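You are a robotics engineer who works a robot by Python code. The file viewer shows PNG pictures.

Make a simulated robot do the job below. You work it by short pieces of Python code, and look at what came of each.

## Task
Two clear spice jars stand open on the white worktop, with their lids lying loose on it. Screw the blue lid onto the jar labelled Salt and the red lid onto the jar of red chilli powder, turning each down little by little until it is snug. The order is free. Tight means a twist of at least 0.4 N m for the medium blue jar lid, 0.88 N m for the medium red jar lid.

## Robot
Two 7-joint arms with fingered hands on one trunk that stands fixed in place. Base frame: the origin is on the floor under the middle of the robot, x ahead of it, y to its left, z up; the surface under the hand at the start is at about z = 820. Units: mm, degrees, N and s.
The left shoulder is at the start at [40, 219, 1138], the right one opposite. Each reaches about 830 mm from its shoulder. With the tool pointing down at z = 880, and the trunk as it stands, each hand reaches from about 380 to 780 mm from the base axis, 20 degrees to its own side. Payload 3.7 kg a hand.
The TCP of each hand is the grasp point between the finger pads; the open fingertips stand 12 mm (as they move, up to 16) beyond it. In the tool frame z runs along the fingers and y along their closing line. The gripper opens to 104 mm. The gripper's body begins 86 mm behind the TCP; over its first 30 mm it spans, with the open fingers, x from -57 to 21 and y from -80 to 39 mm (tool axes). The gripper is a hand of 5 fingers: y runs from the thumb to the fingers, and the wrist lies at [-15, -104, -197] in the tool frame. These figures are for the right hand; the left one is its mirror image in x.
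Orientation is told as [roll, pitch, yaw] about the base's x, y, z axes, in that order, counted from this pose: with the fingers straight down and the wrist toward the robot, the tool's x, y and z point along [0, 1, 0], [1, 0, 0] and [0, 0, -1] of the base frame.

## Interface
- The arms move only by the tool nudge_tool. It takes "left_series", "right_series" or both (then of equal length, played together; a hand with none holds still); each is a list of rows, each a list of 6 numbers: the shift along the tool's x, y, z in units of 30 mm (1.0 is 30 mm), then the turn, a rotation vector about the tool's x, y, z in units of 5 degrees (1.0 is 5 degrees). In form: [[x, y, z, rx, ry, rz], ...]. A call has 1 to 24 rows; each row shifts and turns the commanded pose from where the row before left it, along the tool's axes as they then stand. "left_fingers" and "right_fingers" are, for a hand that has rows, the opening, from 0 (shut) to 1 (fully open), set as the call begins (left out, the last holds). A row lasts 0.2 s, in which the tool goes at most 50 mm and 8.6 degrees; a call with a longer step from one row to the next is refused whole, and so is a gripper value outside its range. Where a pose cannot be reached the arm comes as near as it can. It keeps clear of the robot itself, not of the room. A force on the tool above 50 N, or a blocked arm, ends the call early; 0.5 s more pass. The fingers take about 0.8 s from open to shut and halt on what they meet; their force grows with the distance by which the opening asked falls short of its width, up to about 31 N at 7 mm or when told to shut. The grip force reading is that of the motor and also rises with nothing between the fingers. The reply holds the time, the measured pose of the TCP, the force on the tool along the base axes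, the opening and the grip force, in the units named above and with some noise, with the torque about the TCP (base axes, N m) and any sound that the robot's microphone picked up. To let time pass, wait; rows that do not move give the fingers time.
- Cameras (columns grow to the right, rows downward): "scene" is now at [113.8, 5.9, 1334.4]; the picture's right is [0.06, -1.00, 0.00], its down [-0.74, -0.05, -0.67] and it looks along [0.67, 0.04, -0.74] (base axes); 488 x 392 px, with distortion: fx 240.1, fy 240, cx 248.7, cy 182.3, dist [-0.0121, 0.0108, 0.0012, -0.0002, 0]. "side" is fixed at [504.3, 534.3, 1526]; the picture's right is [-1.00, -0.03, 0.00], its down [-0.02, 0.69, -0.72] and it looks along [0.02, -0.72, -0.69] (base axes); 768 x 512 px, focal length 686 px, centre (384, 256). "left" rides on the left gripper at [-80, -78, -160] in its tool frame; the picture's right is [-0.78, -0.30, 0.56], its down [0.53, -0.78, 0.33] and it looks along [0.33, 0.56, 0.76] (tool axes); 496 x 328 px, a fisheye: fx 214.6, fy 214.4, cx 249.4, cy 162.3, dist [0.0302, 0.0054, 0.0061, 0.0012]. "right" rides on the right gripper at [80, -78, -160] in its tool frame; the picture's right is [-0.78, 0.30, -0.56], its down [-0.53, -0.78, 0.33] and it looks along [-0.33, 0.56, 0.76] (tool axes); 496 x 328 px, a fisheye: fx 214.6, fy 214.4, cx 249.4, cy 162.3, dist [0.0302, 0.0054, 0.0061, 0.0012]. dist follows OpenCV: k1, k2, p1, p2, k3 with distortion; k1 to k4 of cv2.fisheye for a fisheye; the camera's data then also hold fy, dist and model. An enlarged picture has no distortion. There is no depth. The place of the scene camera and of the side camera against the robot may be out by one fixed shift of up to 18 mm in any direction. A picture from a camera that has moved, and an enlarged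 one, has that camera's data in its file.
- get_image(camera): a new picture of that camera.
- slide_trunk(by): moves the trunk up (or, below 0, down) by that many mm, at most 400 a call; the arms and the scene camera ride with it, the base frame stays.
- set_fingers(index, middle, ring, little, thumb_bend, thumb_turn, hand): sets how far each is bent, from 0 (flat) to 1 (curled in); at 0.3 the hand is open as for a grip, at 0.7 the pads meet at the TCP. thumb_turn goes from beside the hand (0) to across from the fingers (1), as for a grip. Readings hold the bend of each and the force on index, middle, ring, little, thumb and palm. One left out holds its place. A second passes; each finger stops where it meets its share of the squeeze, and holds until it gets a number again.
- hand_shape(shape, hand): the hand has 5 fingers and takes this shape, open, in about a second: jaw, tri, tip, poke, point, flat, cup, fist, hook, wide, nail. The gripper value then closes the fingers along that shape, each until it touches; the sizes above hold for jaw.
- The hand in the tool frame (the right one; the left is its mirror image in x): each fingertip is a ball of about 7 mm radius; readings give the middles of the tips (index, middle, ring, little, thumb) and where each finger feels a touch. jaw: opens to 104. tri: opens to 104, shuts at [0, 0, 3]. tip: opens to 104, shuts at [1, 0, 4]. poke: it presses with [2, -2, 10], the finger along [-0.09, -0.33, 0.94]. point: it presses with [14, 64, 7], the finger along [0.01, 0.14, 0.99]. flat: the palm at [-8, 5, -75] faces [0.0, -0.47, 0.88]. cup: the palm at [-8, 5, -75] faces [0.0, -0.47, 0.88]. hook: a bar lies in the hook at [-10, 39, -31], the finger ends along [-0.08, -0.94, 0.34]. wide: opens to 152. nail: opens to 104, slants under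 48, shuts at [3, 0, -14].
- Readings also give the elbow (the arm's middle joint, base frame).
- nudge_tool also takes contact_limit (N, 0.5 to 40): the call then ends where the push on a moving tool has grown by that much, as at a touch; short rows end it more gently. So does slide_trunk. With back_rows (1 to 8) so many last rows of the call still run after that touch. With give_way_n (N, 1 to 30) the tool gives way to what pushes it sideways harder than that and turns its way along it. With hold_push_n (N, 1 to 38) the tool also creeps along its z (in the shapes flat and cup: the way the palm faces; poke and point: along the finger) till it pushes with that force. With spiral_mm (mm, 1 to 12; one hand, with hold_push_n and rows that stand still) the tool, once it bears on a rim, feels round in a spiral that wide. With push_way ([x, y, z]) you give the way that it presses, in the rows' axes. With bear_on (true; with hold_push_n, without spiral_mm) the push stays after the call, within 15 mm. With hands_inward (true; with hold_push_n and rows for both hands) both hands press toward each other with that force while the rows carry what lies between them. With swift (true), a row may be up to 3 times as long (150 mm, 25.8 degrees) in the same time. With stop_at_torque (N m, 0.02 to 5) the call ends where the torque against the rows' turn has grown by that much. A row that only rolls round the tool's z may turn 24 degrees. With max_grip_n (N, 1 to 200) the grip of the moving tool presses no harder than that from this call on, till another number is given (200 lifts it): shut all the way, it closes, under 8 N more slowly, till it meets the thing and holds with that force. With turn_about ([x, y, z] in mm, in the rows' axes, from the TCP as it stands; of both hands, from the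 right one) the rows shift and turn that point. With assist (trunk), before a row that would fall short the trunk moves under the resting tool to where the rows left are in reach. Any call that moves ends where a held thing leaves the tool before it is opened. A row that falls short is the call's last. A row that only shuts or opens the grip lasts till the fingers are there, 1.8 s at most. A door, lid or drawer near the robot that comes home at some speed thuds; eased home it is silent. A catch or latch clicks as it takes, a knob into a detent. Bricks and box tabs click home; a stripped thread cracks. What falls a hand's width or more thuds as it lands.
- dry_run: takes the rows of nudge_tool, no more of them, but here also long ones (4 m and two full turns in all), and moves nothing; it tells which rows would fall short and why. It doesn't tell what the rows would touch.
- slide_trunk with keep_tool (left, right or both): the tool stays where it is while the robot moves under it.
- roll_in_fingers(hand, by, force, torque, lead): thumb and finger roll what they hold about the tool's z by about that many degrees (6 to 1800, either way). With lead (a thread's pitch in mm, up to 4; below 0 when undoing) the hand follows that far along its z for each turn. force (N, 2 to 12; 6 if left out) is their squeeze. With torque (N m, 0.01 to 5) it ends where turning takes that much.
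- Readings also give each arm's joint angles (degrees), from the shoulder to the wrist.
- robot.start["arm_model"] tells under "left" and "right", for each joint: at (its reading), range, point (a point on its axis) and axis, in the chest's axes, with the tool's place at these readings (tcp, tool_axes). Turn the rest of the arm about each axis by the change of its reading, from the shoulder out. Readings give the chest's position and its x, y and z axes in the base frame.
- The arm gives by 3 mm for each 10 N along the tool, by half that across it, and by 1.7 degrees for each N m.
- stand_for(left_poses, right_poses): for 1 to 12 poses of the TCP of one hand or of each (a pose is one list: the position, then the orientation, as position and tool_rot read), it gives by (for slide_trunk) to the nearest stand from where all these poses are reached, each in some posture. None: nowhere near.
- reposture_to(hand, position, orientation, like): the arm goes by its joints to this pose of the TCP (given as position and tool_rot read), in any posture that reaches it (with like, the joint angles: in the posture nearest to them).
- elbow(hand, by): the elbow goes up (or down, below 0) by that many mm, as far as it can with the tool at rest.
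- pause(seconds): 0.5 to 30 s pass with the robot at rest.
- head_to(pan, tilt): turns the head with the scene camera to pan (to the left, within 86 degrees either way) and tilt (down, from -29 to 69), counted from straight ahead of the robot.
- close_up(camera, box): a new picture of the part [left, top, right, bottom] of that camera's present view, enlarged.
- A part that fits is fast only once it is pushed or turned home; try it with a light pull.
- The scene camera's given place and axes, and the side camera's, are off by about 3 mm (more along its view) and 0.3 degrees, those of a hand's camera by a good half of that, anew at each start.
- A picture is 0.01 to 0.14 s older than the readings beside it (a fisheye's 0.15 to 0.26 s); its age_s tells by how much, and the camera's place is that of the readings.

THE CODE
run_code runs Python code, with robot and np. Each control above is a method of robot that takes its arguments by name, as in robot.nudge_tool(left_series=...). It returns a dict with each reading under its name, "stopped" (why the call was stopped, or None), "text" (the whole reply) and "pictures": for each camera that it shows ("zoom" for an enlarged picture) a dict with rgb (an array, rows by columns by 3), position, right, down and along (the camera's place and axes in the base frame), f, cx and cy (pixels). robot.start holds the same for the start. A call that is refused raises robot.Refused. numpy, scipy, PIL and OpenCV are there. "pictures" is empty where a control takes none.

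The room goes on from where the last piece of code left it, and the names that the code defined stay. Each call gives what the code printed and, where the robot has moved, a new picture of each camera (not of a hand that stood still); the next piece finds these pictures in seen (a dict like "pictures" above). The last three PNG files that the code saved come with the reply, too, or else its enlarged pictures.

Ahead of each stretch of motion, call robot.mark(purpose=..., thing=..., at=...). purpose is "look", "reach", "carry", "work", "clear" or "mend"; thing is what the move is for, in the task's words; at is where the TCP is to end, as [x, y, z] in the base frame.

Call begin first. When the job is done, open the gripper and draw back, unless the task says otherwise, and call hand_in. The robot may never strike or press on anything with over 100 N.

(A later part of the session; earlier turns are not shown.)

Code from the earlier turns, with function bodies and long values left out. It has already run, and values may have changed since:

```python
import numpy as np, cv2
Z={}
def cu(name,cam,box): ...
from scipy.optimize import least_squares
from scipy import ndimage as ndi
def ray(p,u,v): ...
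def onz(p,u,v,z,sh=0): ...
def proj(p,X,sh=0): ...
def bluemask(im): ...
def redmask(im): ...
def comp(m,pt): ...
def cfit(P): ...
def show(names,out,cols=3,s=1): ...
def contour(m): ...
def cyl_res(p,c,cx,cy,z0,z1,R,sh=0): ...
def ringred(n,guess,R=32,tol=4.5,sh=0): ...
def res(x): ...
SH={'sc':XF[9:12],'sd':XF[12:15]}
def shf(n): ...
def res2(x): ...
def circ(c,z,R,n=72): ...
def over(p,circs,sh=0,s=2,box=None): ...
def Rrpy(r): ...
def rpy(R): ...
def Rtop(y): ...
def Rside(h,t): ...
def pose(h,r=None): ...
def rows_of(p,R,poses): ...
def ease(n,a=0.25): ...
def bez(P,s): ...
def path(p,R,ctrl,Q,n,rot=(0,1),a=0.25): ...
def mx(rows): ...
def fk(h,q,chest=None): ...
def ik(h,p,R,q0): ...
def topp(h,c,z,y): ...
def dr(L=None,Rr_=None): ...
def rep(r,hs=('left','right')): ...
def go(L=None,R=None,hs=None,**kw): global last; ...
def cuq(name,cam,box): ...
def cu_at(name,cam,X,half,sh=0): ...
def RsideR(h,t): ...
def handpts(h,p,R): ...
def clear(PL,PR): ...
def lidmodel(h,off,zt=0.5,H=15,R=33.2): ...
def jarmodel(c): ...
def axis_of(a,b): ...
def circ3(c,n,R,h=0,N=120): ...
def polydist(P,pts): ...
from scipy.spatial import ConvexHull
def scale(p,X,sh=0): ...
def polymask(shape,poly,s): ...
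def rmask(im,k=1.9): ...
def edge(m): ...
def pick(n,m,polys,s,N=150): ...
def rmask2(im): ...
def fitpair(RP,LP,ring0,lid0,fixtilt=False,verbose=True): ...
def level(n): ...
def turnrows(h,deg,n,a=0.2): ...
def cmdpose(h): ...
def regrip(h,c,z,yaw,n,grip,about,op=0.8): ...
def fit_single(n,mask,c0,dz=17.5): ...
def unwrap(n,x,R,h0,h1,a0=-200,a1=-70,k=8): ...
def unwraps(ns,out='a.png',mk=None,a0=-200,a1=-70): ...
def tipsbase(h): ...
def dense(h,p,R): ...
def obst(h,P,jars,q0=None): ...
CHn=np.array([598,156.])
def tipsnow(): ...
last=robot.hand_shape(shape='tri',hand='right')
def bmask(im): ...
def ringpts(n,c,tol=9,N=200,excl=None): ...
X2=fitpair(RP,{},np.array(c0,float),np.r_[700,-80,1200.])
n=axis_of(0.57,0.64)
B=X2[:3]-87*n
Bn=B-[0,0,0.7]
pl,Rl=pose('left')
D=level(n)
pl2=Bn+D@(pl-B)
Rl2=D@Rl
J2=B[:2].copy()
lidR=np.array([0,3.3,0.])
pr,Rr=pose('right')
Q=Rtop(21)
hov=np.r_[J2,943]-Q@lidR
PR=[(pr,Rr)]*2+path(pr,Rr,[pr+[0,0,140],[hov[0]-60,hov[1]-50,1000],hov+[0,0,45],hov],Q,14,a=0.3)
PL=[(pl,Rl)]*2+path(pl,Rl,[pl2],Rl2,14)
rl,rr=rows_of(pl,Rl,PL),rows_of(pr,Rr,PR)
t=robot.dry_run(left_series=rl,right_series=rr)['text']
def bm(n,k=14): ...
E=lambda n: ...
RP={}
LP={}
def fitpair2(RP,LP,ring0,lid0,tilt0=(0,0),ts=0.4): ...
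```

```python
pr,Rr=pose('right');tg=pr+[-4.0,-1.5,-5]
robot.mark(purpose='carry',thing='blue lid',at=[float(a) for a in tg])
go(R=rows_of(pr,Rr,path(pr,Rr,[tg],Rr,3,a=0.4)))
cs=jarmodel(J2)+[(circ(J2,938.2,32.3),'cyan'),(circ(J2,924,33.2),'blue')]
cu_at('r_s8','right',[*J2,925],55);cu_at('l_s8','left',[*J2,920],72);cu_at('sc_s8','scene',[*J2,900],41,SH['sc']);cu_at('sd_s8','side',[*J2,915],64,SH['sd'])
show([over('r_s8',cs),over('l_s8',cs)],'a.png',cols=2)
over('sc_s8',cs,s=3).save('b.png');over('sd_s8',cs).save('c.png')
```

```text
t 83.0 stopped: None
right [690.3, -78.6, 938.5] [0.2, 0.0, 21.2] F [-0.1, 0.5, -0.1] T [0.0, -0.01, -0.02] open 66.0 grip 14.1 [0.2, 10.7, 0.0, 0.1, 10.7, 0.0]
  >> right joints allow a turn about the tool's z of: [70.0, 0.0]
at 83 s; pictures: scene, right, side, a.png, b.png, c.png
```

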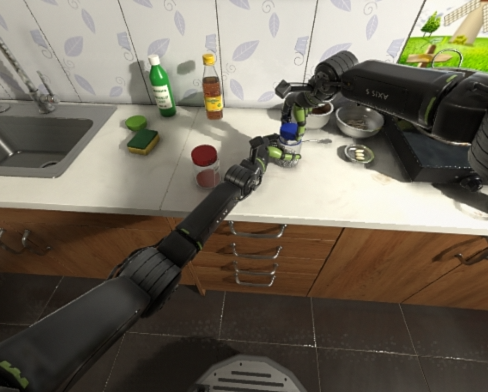

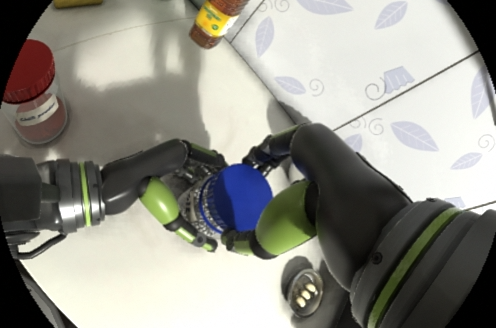

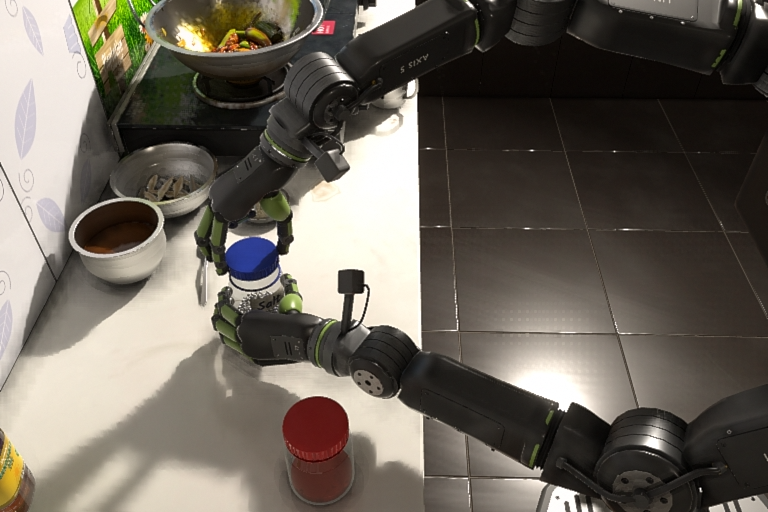

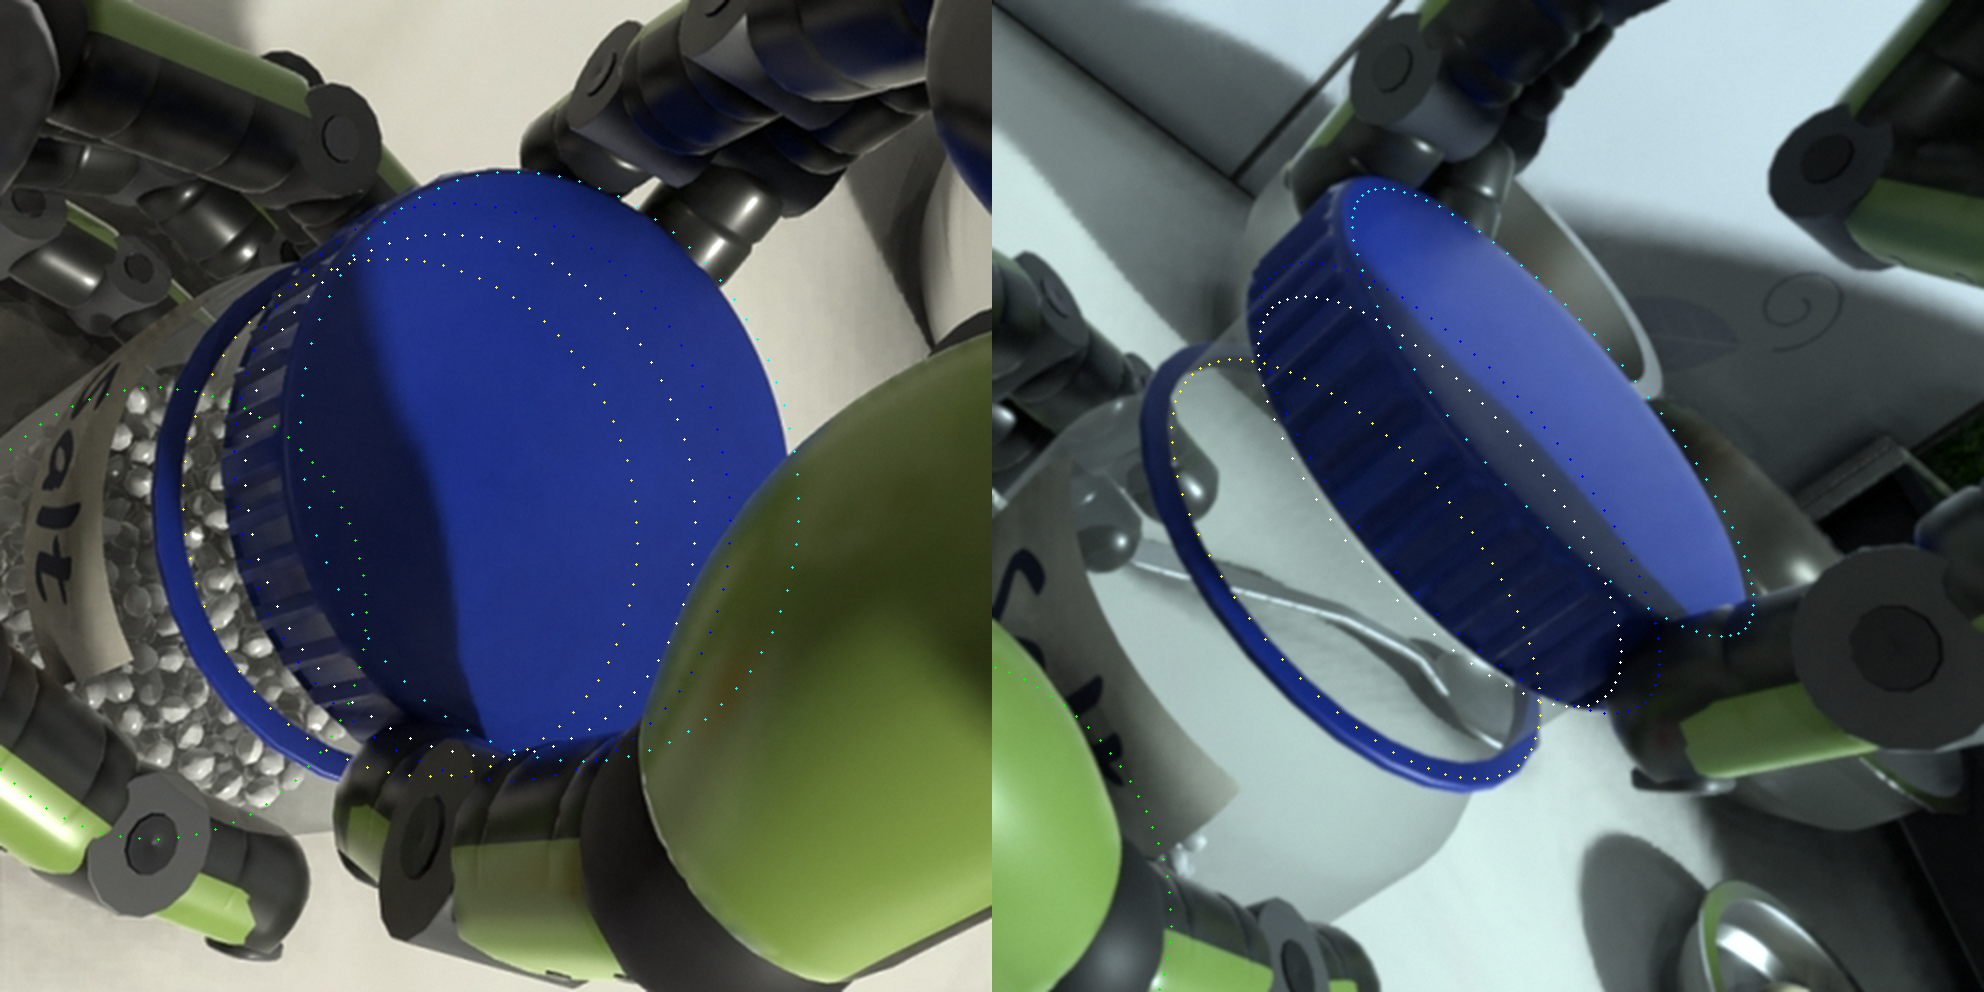

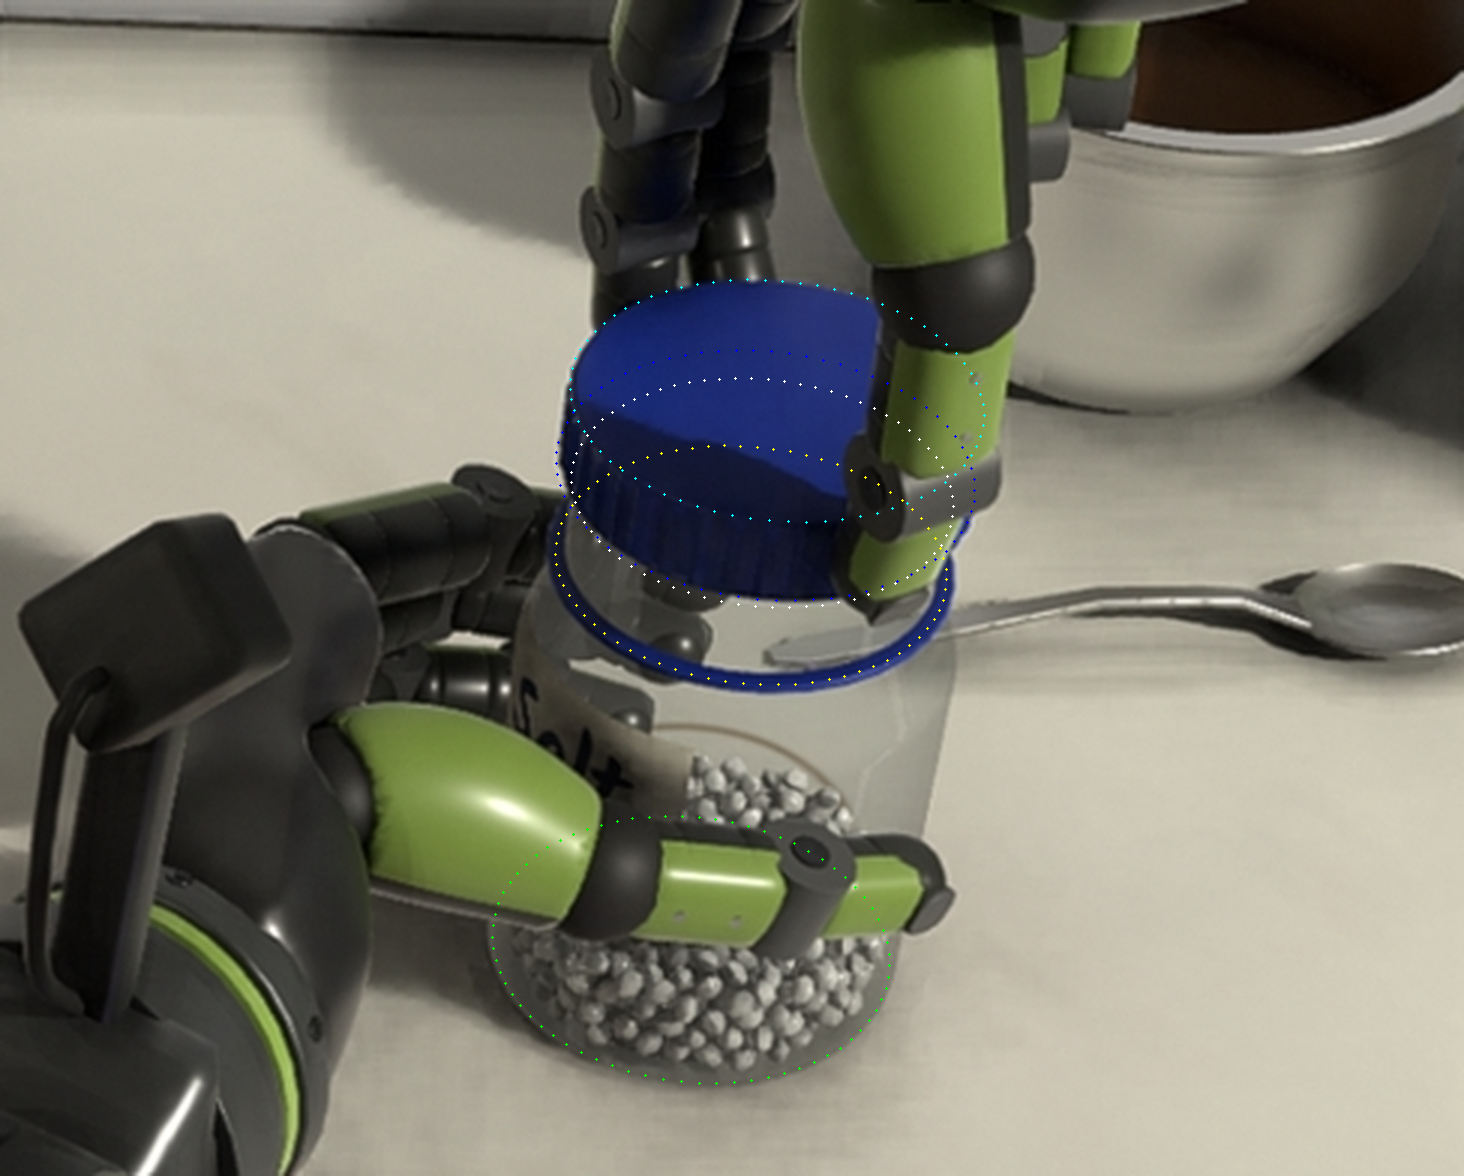

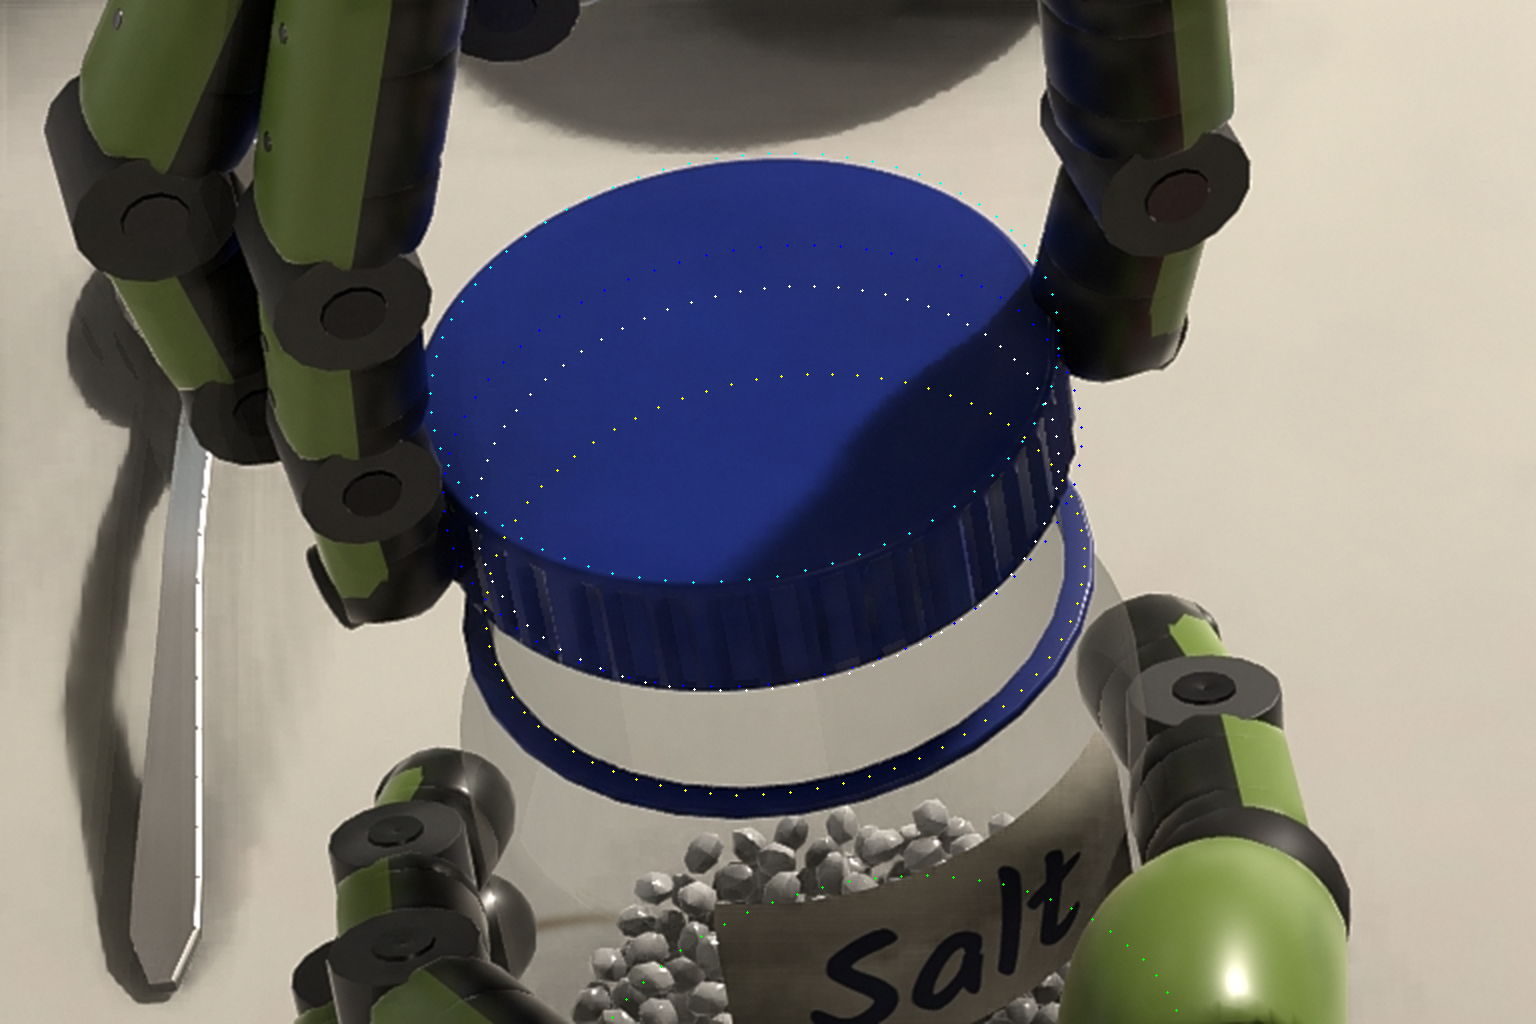

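```python
robot.mark(purpose='carry',thing='blue lid',at=[690.3,-78.6,927.0])
ax=pose('right')[1].T@np.array([0,0,-1.])
go(R=[[*map(float,ax*2.5/30),0,0,0]]*7,contact_limit=3.5,hs=['left','right'])
print(last['right_fingertips'],last.get('right_touch'))
cu_at('l_s9','left',[*J2,915],72);cu_at('sd_s9','side',[*J2,910],64,SH['sd']);
```

```text
t 84.8 stopped: stopped in row 7 (right hand): the force on the tool changed by as much as was asked; the commanded pose now lies on the row's line, as far along as the tool got
left [704.6, -83.5, 869.4] [-76.5, -1.3, 24.3] F [0.5, -0.5, 1.5] T [0.16, -0.18, -0.08] open 65.2 grip 31.0 [17.3, 9.8, 3.8, 2.0, 33.2, 0.1]
right [692.3, -79.6, 928.0] [0.3, 0.1, 21.3] F [0.7, 2.6, 1.2] T [-0.02, 0.04, 0.09] open 66.0 grip 14.2 [0.3, 10.5, 0.0, 0.1, 9.9, 0.0]
  >> right joints allow a turn about the tool's z of: [70.0, 0.0] | stopped in row 7 (right hand): the force on the tool changed by as much as was asked; the commanded pose now lies on the row's line, as far along as the tool got
[[8.4, 42.0, 6.1], [-8.4, 38.0, 5.3], [-25.3, -3.4, -66.0], [-37.1, -5.6, -71.9], [1.4, -34.6, 2.4]] [None, [-7.8, 36.2, 4.2], None, None, [0.5, -29.3, 2.7]]
at 85 s; pictures: scene, right, side, 228_zoom.png, 230_zoom.png
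```

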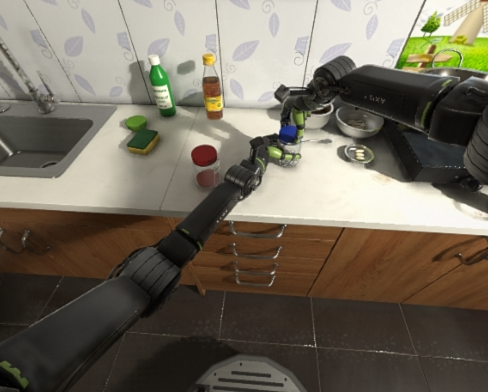

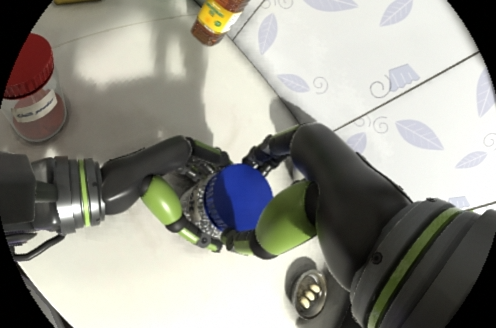

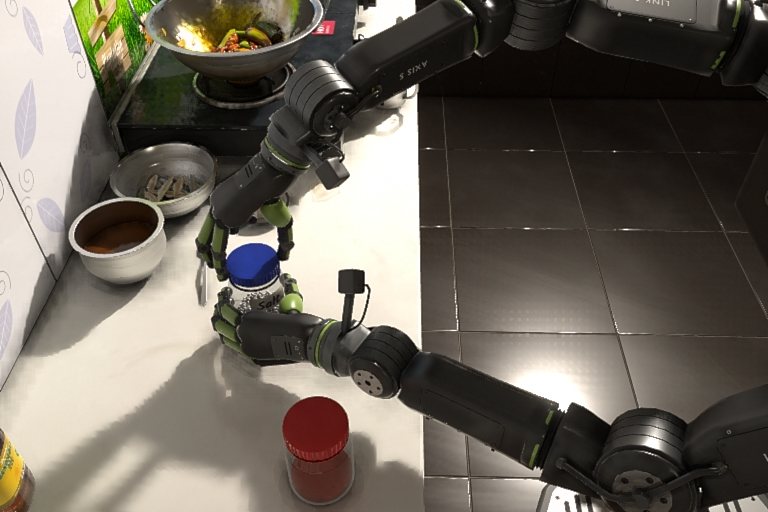

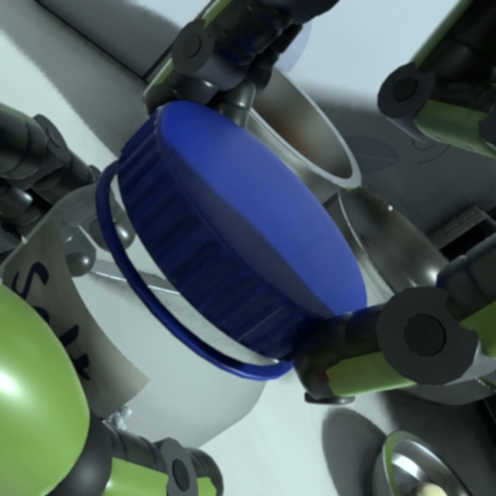

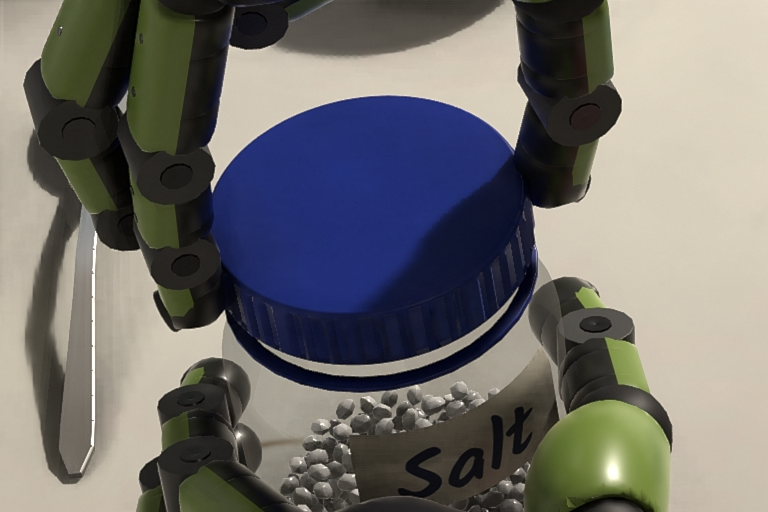

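```python
robot.mark(purpose='work',thing='blue lid',at=[692.0,-75.0,926.0])
aR=[0,4.5,0]
go(R=turnrows('right',58,11),hs=['left','right'],turn_about=aR,hold_push_n=3.5,stop_at_torque=0.25)
print(last['right_fingertips'],last.get('right_touch'))
cu_at('l_s10','left',[*J2,915],72);cu_at('sd_s10','side',[*J2,910],64,SH['sd']);
```

```text
t 87.3 stopped: None
left [704.3, -81.1, 868.6] [-76.6, -1.3, 24.3] F [1.5, -2.0, 0.6] T [0.11, -0.1, -0.07] open 65.0 grip 31.3 [17.6, 10.1, 4.0, 2.1, 32.7, 0.0]
right [691.1, -74.7, 928.3] [0.0, 0.1, -37.0] F [-0.8, 1.1, 3.7] T [-0.02, 0.07, 0.08] open 66.0 grip 14.9 [0.0, 10.4, 0.0, 0.1, 11.7, 0.1]
  >> right joints allow a turn about the tool's z of: [10.0, -60.0]
[[8.4, 42.0, 6.1], [-8.4, 38.0, 5.3], [-25.3, -3.4, -66.0], [-37.1, -5.6, -71.9], [-0.8, -35.4, 2.5]] [None, [-8.2, 34.9, 4.5], None, None, [-0.9, -29.0, 2.7]]
at 87 s; pictures: scene, right, side, 234_zoom.png, 236_zoom.png
```

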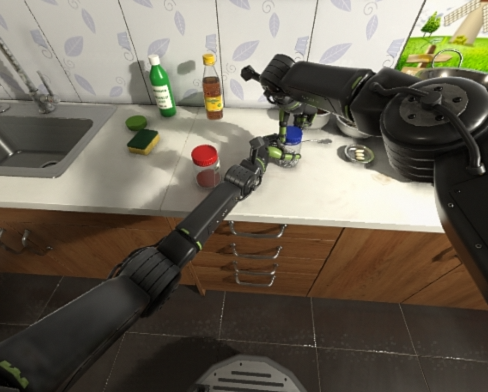

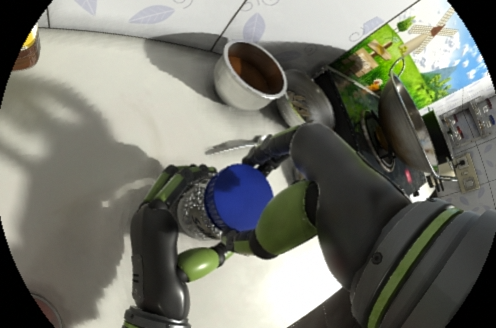

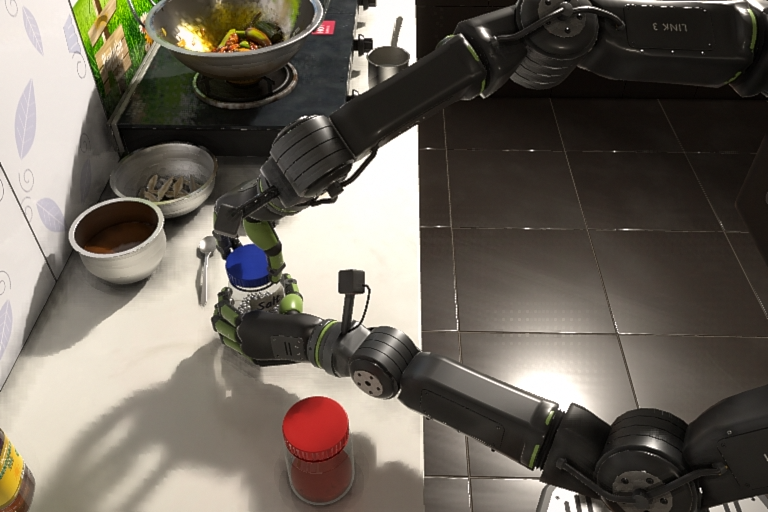

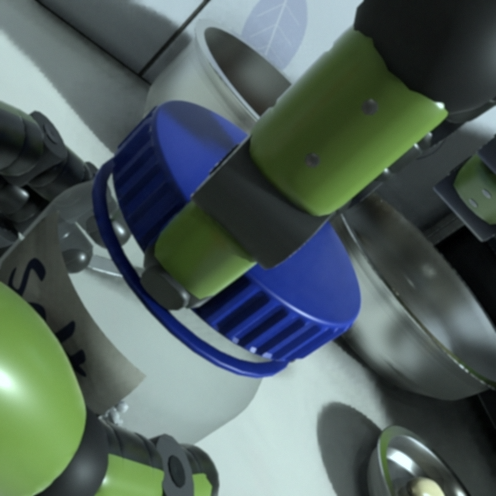

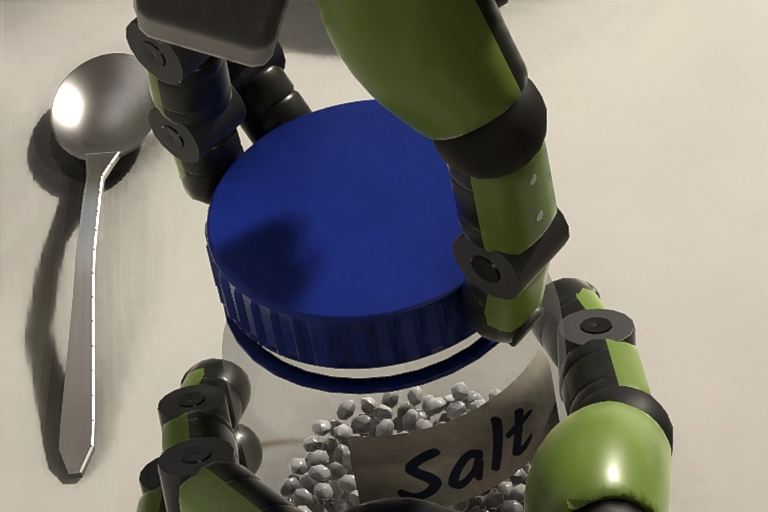

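```python
JR=np.array([695.6,-77.5]);aR=[0.7,2.5,0]
robot.mark(purpose='work',thing='blue lid',at=[693.0,-77.0,925.0])
regrip('right',JR,925.5,22,11,14,aR,op=0.9)
if np.linalg.norm(last['right_force'])<6:
    go(R=turnrows('right',60,11),hs=['left','right'],turn_about=aR,hold_push_n=3,stop_at_torque=0.25)
    print(last['right_fingertips'],last.get('right_touch'))
cu_at('l_s11','left',[*J2,915],72);cu_at('sd_s11','side',[*J2,910],64,SH['sd']);
```

```text
t 90.8 stopped: None
right [694.3, -78.8, 923.7] [0.0, -0.1, 22.3] F [-0.5, -0.3, 0.3] T [-0.02, -0.04, 0.01] open 92.3 grip 0.0 [0.1, 0.0, 0.0, 0.0, 0.1, 0.1]
  >> right joints allow a turn about the tool's z of: [70.0, 0.0]
t 93.1 stopped: None
left [704.6, -81.2, 868.6] [-76.5, -1.1, 24.3] F [0.1, 0.4, 2.5] T [0.11, 0.0, 0.0] open 64.7 grip 31.0 [16.6, 9.8, 3.9, 2.3, 33.3, 0.0]
right [694.4, -78.9, 924.1] [0.0, -0.1, 22.2] F [-0.7, 0.3, 0.5] T [0.01, 0.0, 0.01] open 58.7 grip 13.8 [7.4, 6.2, 0.1, 0.0, 13.4, 0.0]
  >> right joints allow a turn about the tool's z of: [70.0, 0.0]
[[7.5, 34.2, 3.6], [-6.7, 33.4, 4.7], None, None, [1.4, -30.5, 3.1]]
t 95.8 stopped: None
left [704.8, -81.0, 868.5] [-76.6, -0.9, 24.0] F [2.9, 0.6, 0.9] T [0.06, 0.05, -0.15] open 64.4 grip 31.3 [17.8, 10.5, 4.1, 2.5, 32.0, 0.0]
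right [693.5, -76.8, 923.3] [-0.3, -0.2, -38.1] F [-2.2, -0.6, 2.5] T [-0.07, -0.11, 0.08] open 58.1 grip 14.1 [6.8, 5.9, 0.0, 0.0, 14.0, 0.1]
  >> right joints allow a turn about the tool's z of: [10.0, -60.0]
[[8.7, 37.4, 4.2], [-9.3, 36.6, 4.1], [-24.7, -5.1, -65.7], [-37.5, -5.6, -69.9], [-0.3, -36.5, 2.9]] [[8.2, 32.6, 3.7], [-8.1, 32.4, 3.6], None, None, [-0.5, -31.1, 3.6]]
at 96 s; pictures: scene, right, side, 242_zoom.png, 244_zoom.png
```

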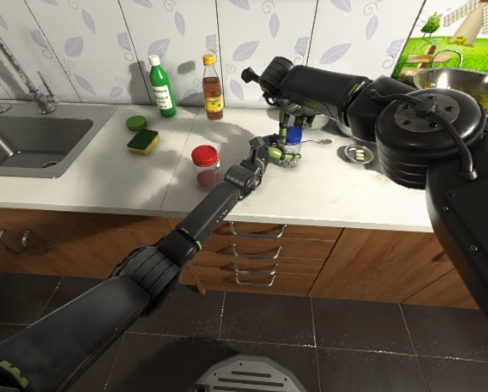

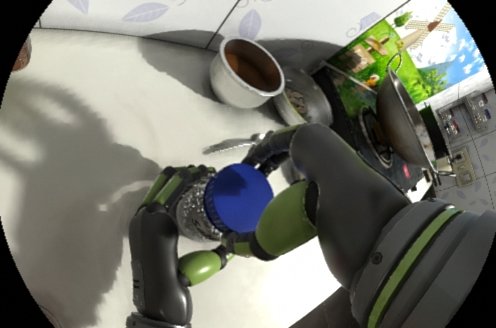

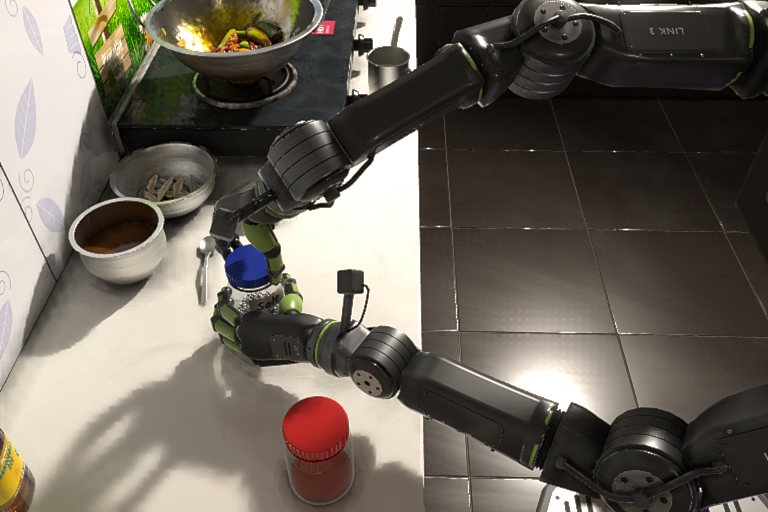

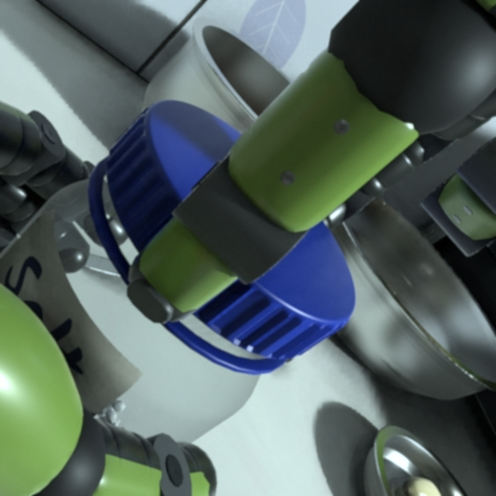

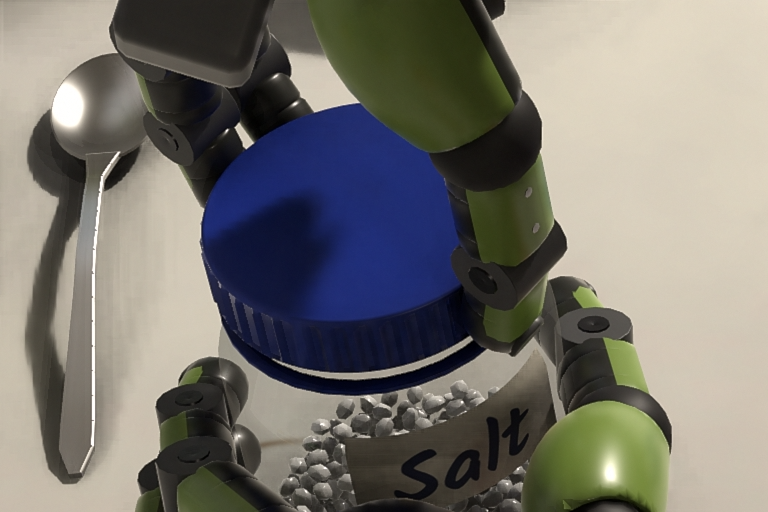

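```python
JR=np.array([695.2,-78.0]);aR=[0,1.5,0];tot=118
for z in (924.0,923.4,923.0):
    robot.mark(purpose='work',thing='blue lid',at=[694.0,-77.0,z])
    regrip('right',JR,z,22,11,14,aR,op=0.85)
    if np.linalg.norm(last['right_force'])>6 or last['stopped']: break
    y0=last['right_tool_rot'][2]
    go(R=turnrows('right',60,12),hs=['left','right'],turn_about=aR,hold_push_n=3,stop_at_torque=0.25)
    tot+=y0-last['right_tool_rot'][2];print('total',tot,last.get('right_touch'))
    if last['stopped'] or last['right_wrist_torque'][2]>0.2 or 'out of reach' in last['text']: break
cu_at('l_s12','left',[*J2,915],72);cu_at('sd_s12','side',[*J2,910],64,SH['sd']);
```

```text
t 99.3 stopped: None
right [693.2, -79.3, 923.7] [0.1, -0.2, 22.4] F [-0.9, 1.3, 0.4] T [-0.02, 0.03, -0.03] open 90.1 grip 0.0 [0.1, 0.0, 0.1, 0.1, 0.0, 0.0]
  >> right joints allow a turn about the tool's z of: [70.0, 0.0]
t 101.4 stopped: None
left [704.7, -81.3, 868.4] [-76.5, -1.1, 24.3] F [-1.6, -0.2, 1.2] T [0.09, -0.05, 0.03] open 64.3 grip 31.0 [16.2, 9.8, 3.9, 2.0, 33.3, 0.0]
right [693.2, -79.4, 923.4] [0.1, -0.3, 22.4] F [2.4, 0.3, -1.2] T [0.03, 0.06, -0.02] open 59.2 grip 13.3 [7.4, 6.3, 0.0, 0.1, 12.6, 0.0]
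  >> right joints allow a turn about the tool's z of: [70.0, 0.0]
[[9.1, 35.0, 4.0], [-7.3, 34.5, 4.5], None, None, [-0.4, -30.4, 2.3]]
t 104.2 stopped: None
left [704.7, -81.1, 868.4] [-76.6, -1.0, 24.2] F [0.7, -0.4, 0.7] T [0.07, 0.01, -0.12] open 64.3 grip 31.5 [17.8, 10.1, 4.1, 2.0, 31.8, 0.0]
right [693.7, -75.6, 922.8] [0.2, -0.4, -37.6] F [-1.5, -0.3, 2.9] T [-0.03, -0.02, 0.08] open 58.1 grip 13.8 [6.2, 5.8, 0.0, 0.1, 13.4, 0.0]
  >> right joints allow a turn about the tool's z of: [10.0, -60.0]
total 178.0 [[9.5, 33.3, 4.0], [-7.1, 32.4, 4.2], None, None, [0.5, -31.9, 2.1]]
t 107.9 stopped: None
right [693.2, -80.3, 921.8] [-0.1, 0.1, 22.2] F [-0.1, 0.1, 0.7] T [0.02, 0.01, 0.03] open 88.4 grip 0.0 [0.1, 0.0, 0.0, 0.0, 0.0, 0.1]
  >> right joints allow a turn about the tool's z of: [70.0, 0.0]
t 110.0 stopped: None
left [703.5, -83.1, 869.0] [-76.6, -1.1, 24.1] F [-0.7, -0.5, 3.9] T [0.11, -0.07, 0.02] open 64.2 grip 31.3 [17.9, 9.7, 4.2, 2.9, 34.6, 0.0]
right [693.1, -80.0, 921.5] [-0.1, 0.2, 22.1] F [0.2, 0.3, 0.0] T [0.02, 0.02, -0.03] open 60.1 grip 13.5 [6.0, 6.7, 0.0, 0.1, 12.3, 0.0]
  >> right joints allow a turn about the tool's z of: [70.0, 0.0]
[[7.5, 36.4, 3.7], [-8.3, 35.1, 3.6], None, None, [0.1, -30.3, 3.0]]
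t 112.9 stopped: None
left [703.8, -82.9, 868.5] [-76.5, -0.7, 24.1] F [3.3, -2.0, 2.1] T [0.07, 0.22, -0.11] open 63.7 grip 31.0 [18.2, 9.2, 4.4, 3.1, 31.9, 0.0]
right [693.5, -78.0, 920.8] [0.0, 0.4, -38.0] F [-4.1, 0.1, 2.7] T [-0.07, -0.07, 0.1] open 59.0 grip 14.1 [5.4, 5.9, 0.0, 0.1, 13.6, 0.0]
  >> right joints allow a turn about the tool's z of: [10.0, -60.0]
total 238.1 [[7.6, 33.8, 4.2], [-7.8, 33.4, 3.4], None, None, [-0.9, -31.2, 3.0]]
t 116.6 stopped: None
right [694.4, -79.7, 921.7] [-0.3, 0.1, 22.3] F [0.1, -0.7, 0.1] T [-0.02, 0.0, -0.01] open 89.0 grip 0.1 [0.0, 0.0, 0.0, 0.0, 0.0, 0.0]
  >> right joints allow a turn about the tool's z of: [70.0, 0.0]
t 118.7 stopped: None
left [703.8, -82.6, 869.0] [-76.7, -1.0, 24.2] F [1.3, -0.2, 3.8] T [0.11, -0.03, -0.09] open 63.9 grip 31.1 [18.6, 9.2, 3.9, 2.6, 32.7, 0.0]
right [694.4, -79.7, 921.6] [-0.4, 0.0, 22.2] F [-0.2, -0.1, -0.3] T [0.03, -0.01, 0.0] open 60.3 grip 14.4 [5.5, 6.3, 0.0, 0.0, 11.6, 0.1]
  >> right joints allow a turn about the tool's z of: [70.0, 0.0]
[[7.6, 35.1, 4.2], [-7.7, 34.3, 3.7], None, None, [0.6, -29.1, 2.6]]
t 120.5 stopped: stopped in row 6 (right hand): the torque grew by the amount asked; the commanded pose is now the measured one
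left [703.3, -82.7, 868.9] [-76.4, -1.1, 23.4] F [1.4, 2.5, 2.1] T [0.09, -0.01, -0.3] open 63.9 grip 30.9 [19.5, 9.2, 4.1, 2.8, 31.7, 0.0]
right [691.7, -78.2, 921.9] [-0.1, -0.2, -0.7] F [-1.1, -0.3, 2.9] T [0.01, 0.0, 0.31] open 58.6 grip 13.8 [6.0, 6.2, 0.1, 0.0, 14.6, 0.0]
  >> right joints allow a turn about the tool's z of: [50.0, -20.0] | stopped in row 6 (right hand): the torque grew by the amount asked; the commanded pose is now the measured one
total 261.0 [[8.5, 35.0, 4.3], [-7.9, 34.7, 3.9], None, None, [0.0, -29.9, 2.5]]
at 121 s; pictures: scene, right, side, 256_zoom.png, 258_zoom.png
```

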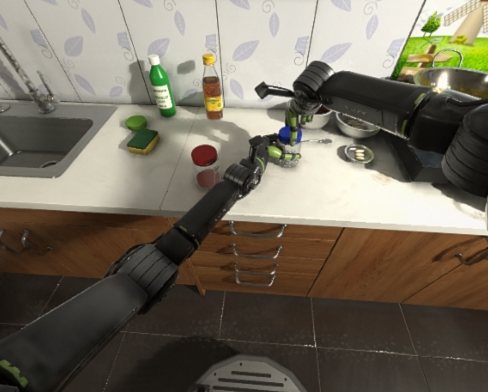

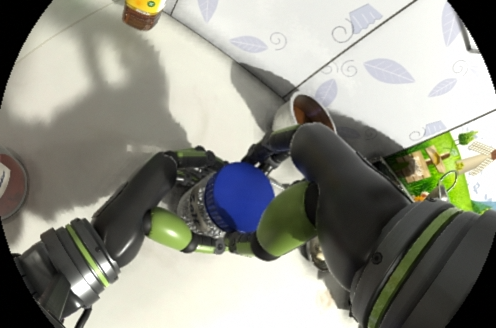

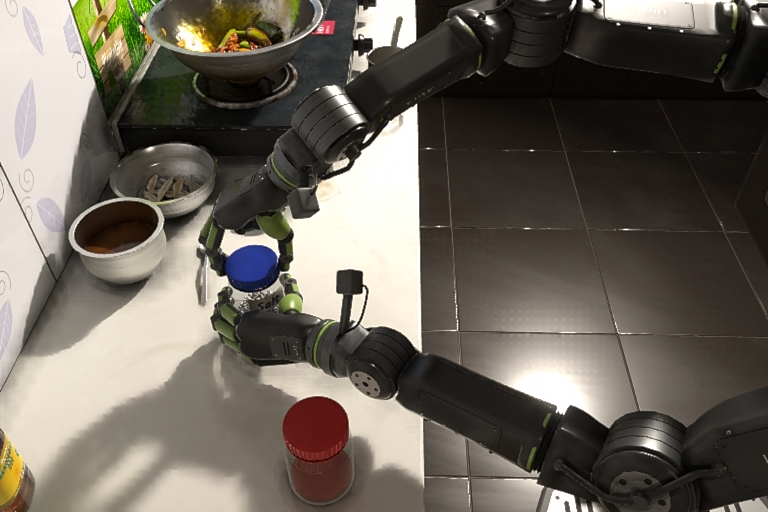

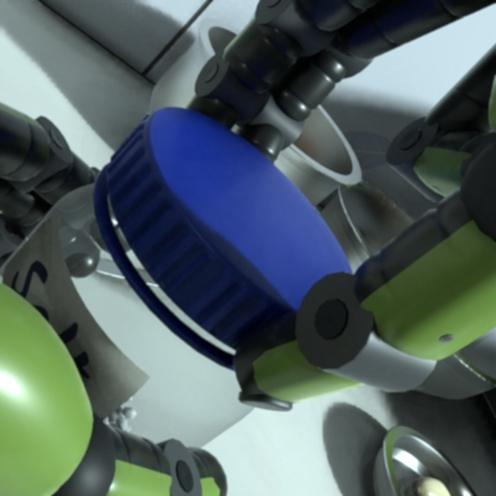

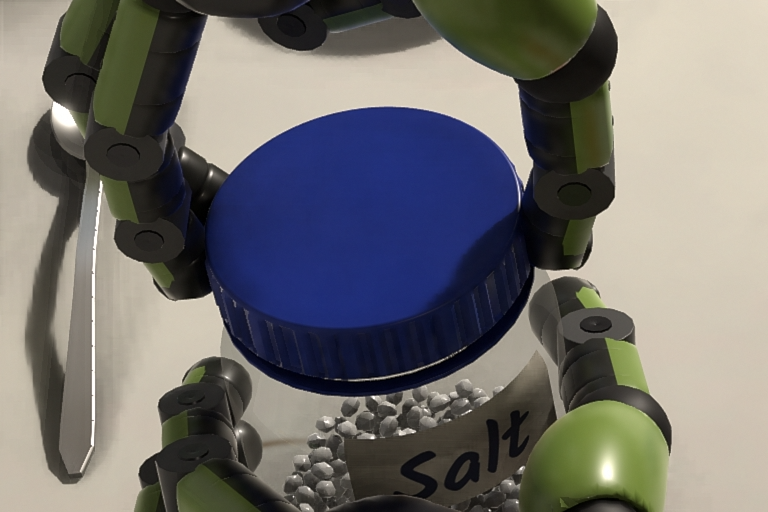

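```python
robot.mark(purpose='work',thing='blue lid',at=[692.0,-78.0,921.5])
go(R=[[0]*6]*2,right_fingers=0.0,max_grip_n=26,hs=['left','right'])
T0=(last['right_wrist_torque'][2]-last['left_wrist_torque'][2])/2
go(R=turnrows('right',21,14,a=0.05),hs=['left','right'],turn_about=[0,2,0],stop_at_torque=float(0.64-T0))
print(last.get('right_touch'))
cu_at('l_s13','left',[*J2,915],72);cu_at('sd_s13','side',[*J2,910],64,SH['sd']);
```

```text
t 121.4 stopped: None
left [703.1, -82.6, 869.0] [-76.5, -1.0, 23.2] F [1.9, 1.7, 1.8] T [0.06, -0.01, -0.44] open 63.9 grip 31.3 [19.8, 9.2, 4.1, 2.9, 31.3, 0.0]
right [691.4, -77.7, 921.9] [-0.1, -0.1, -0.5] F [-1.6, -2.1, 2.7] T [0.02, 0.04, 0.35] open 52.7 grip 26.1 [12.6, 11.7, 0.0, 0.0, 27.5, 0.0]
  >> right joints allow a turn about the tool's z of: [50.0, -20.0]
t 124.4 stopped: stopped in row 8 (right hand): the torque grew by the amount asked; the commanded pose is now the measured one
left [702.9, -81.0, 870.2] [-76.3, -0.8, 21.9] F [2.9, 1.3, 2.0] T [0.01, 0.09, -0.58] open 63.7 grip 31.0 [20.3, 10.1, 4.4, 2.7, 30.8, 0.0]
right [691.8, -76.9, 921.4] [-0.3, 0.1, -9.6] F [-2.4, -2.2, 1.8] T [-0.01, 0.0, 0.5] open 51.9 grip 25.8 [13.1, 11.4, 0.0, 0.0, 28.3, 0.1]
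  >> right joints allow a turn about the tool's z of: [30.0, -30.0] | stopped in row 8 (right hand): the torque grew by the amount asked; the commanded pose is now the measured one
[[8.5, 34.4, 3.5], [-8.8, 32.9, 3.5], None, None, [1.4, -29.3, 3.3]]
at 124 s; pictures: scene, right, side, 263_zoom.png, 265_zoom.png
```

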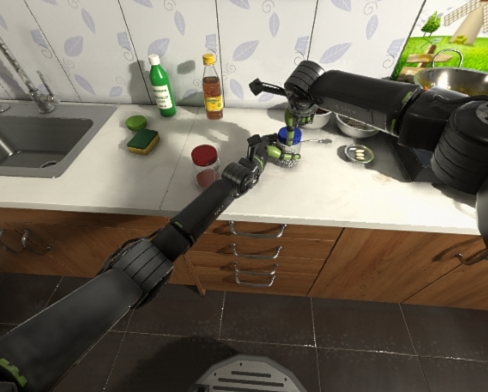

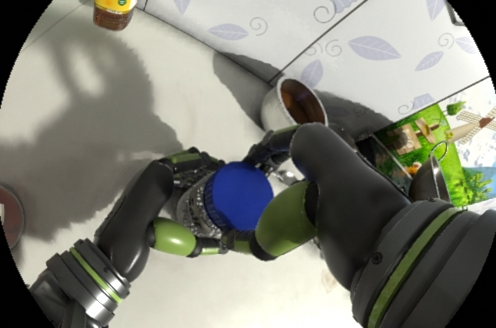

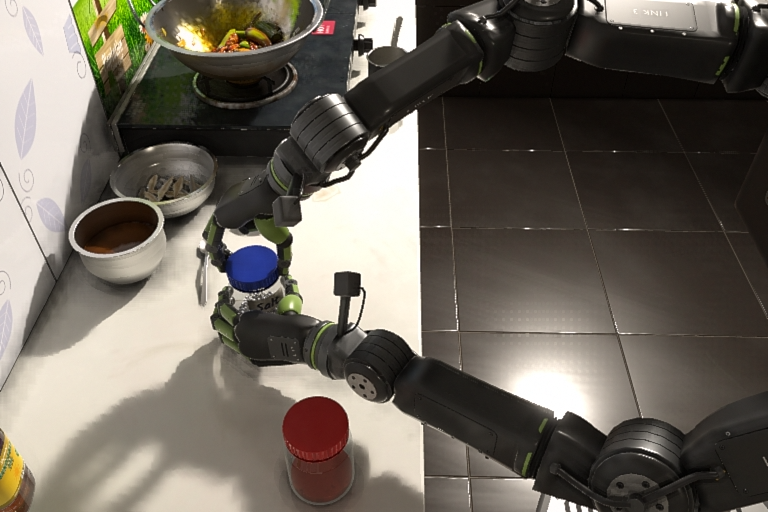

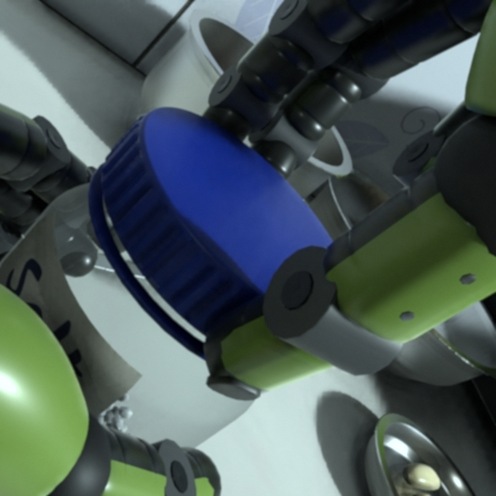

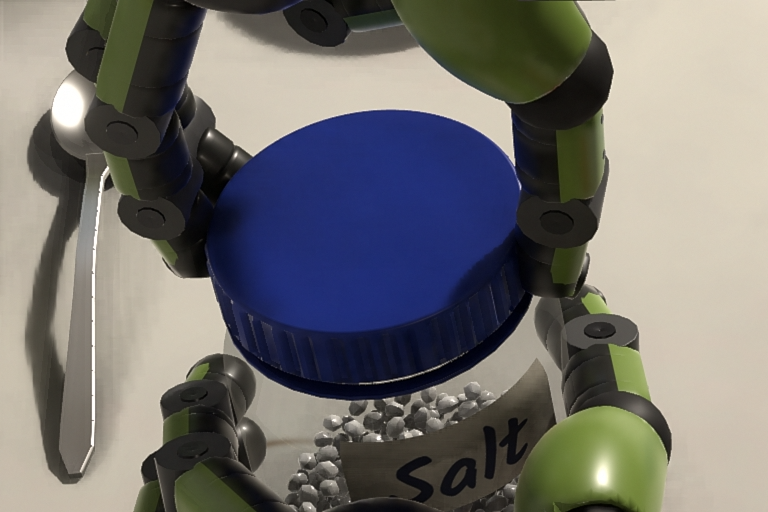

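```python
pr,Rr=cmdpose('right');pl,Rl=cmdpose('left')
endR=np.array([560,-230,1050.]);endL=np.array([590,110,1050.])
PR=[(pr,Rr)]+path(pr,Rr,[pr+[0,0,110],[640,-140,1050],endR],Rtop(0),13,a=0.3);PR+=[PR[-1]]*6
sh=-Rl[:,1]*4
PL=[(pl,Rl),(pl+sh*0.5,Rl)]+[(pl+sh,Rl)]*3+path(pl+sh,Rl,[pl+sh-Rl[:,2]*25+[0,0,25],pl+sh-Rl[:,2]*30+[0,0,170],[660,20,1050],endL],Rside(-70,40),15,rot=(0.4,1),a=0.3)
rl,rr=rows_of(pl,Rl,PL),rows_of(pr,Rr,PR);print(mx(rl),mx(rr),len(rl),len(rr))
obst('left',PL,[CHn,J2]);clear(PL,PR)
print(robot.dry_run(left_series=rl,right_series=rr)['text'])
```

```text
(np.float64(30.46568570254818), np.float64(4.187612221419718)) (np.float64(30.354502425634518), np.float64(1.148473017636417)) 20 20
left clear (chilli,salt,top): [[35, 11, 3], [36, 13, 3], [38, 15, 3], [38, 15, 3], [38, 15, 3], [37, 15, 5], [35, 14, 14], [32, 14, 30], [33, 15, 53], [42, 22, 82], [53, 37, 109], [69, 63, 136], [82, 90, 158], [93, 117, 175], [101, 143, 186], [94, 166, 192], [91, 184, 195], [92, 196, 197], [93, 203, 198], [93, 206, 198]]
0 [702. -81. 870.] [692. -77. 921.] 10 (6, 0) | 1 [701. -82. 870.] [692. -77. 925.] 14 (6, 0) | 
2 [699. -83. 870.] [692. -77. 936.] 25 (6, 0) | 3 [699. -83. 870.] [690. -79. 956.] 43 (6, 0) | 
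4 [699. -83. 870.] [685. -86. 982.] 64 (10, 6) | 5 [698. -81. 873.] [ 674.  -99. 1007.] 76 (10, 0) | 
6 [696. -77. 882.] [ 658. -117. 1025.] 95 (10, 0) | 7 [694. -72. 898.] [ 640. -138. 1037.] 118 (10, 0) | 
8 [691. -65. 920.] [ 621. -161. 1044.] 127 (0, 1) | 9 [687. -56. 949.] [ 601. -183. 1048.] 125 (0, 1) | 
10 [682. -44. 977.] [ 583. -204. 1049.] 134 (0, 1) | 11 [ 675.  -28. 1002.] [ 570. -218. 1050.] 152 (0, 1) | 
12 [ 665.   -8. 1022.] [ 563. -227. 1050.] 176 (0, 1) | 13 [ 653.   15. 1037.] [ 560. -230. 1050.] 189 (10, 10) | 
14 [ 638.   41. 1045.] [ 560. -230. 1050.] 202 (10, 10) | 15 [ 622.   66. 1049.] [ 560. -230. 1050.] 216 (10, 10) | 
16 [ 608.   86. 1050.] [ 560. -230. 1050.] 227 (10, 10) | 17 [ 598.   99. 1050.] [ 560. -230. 1050.] 234 (10, 10) | 
18 [ 592.  107. 1050.] [ 560. -230. 1050.] 239 (10, 10) | 19 [ 590.  110. 1050.] [ 560. -230. 1050.] 240 (10, 10) | 
every row is in reach
left fingertips at the last pose, as now bent (base frame): [[622.0, 113.0, 1050.0], [619.0, 123.0, 1038.0], [615.0, 136.0, 1028.0], [606.0, 153.0, 1024.0], [550.0, 90.0, 1047.0]]
right fingertips at the last pose, as now bent (base frame): [[598.0, -222.0, 1046.0], [596.0, -240.0, 1046.0], [554.0, -256.0, 1116.0], [554.0, -268.0, 1120.0], [525.0, -231.0, 1047.0]]
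at 124 s; pictures: scene, side
```

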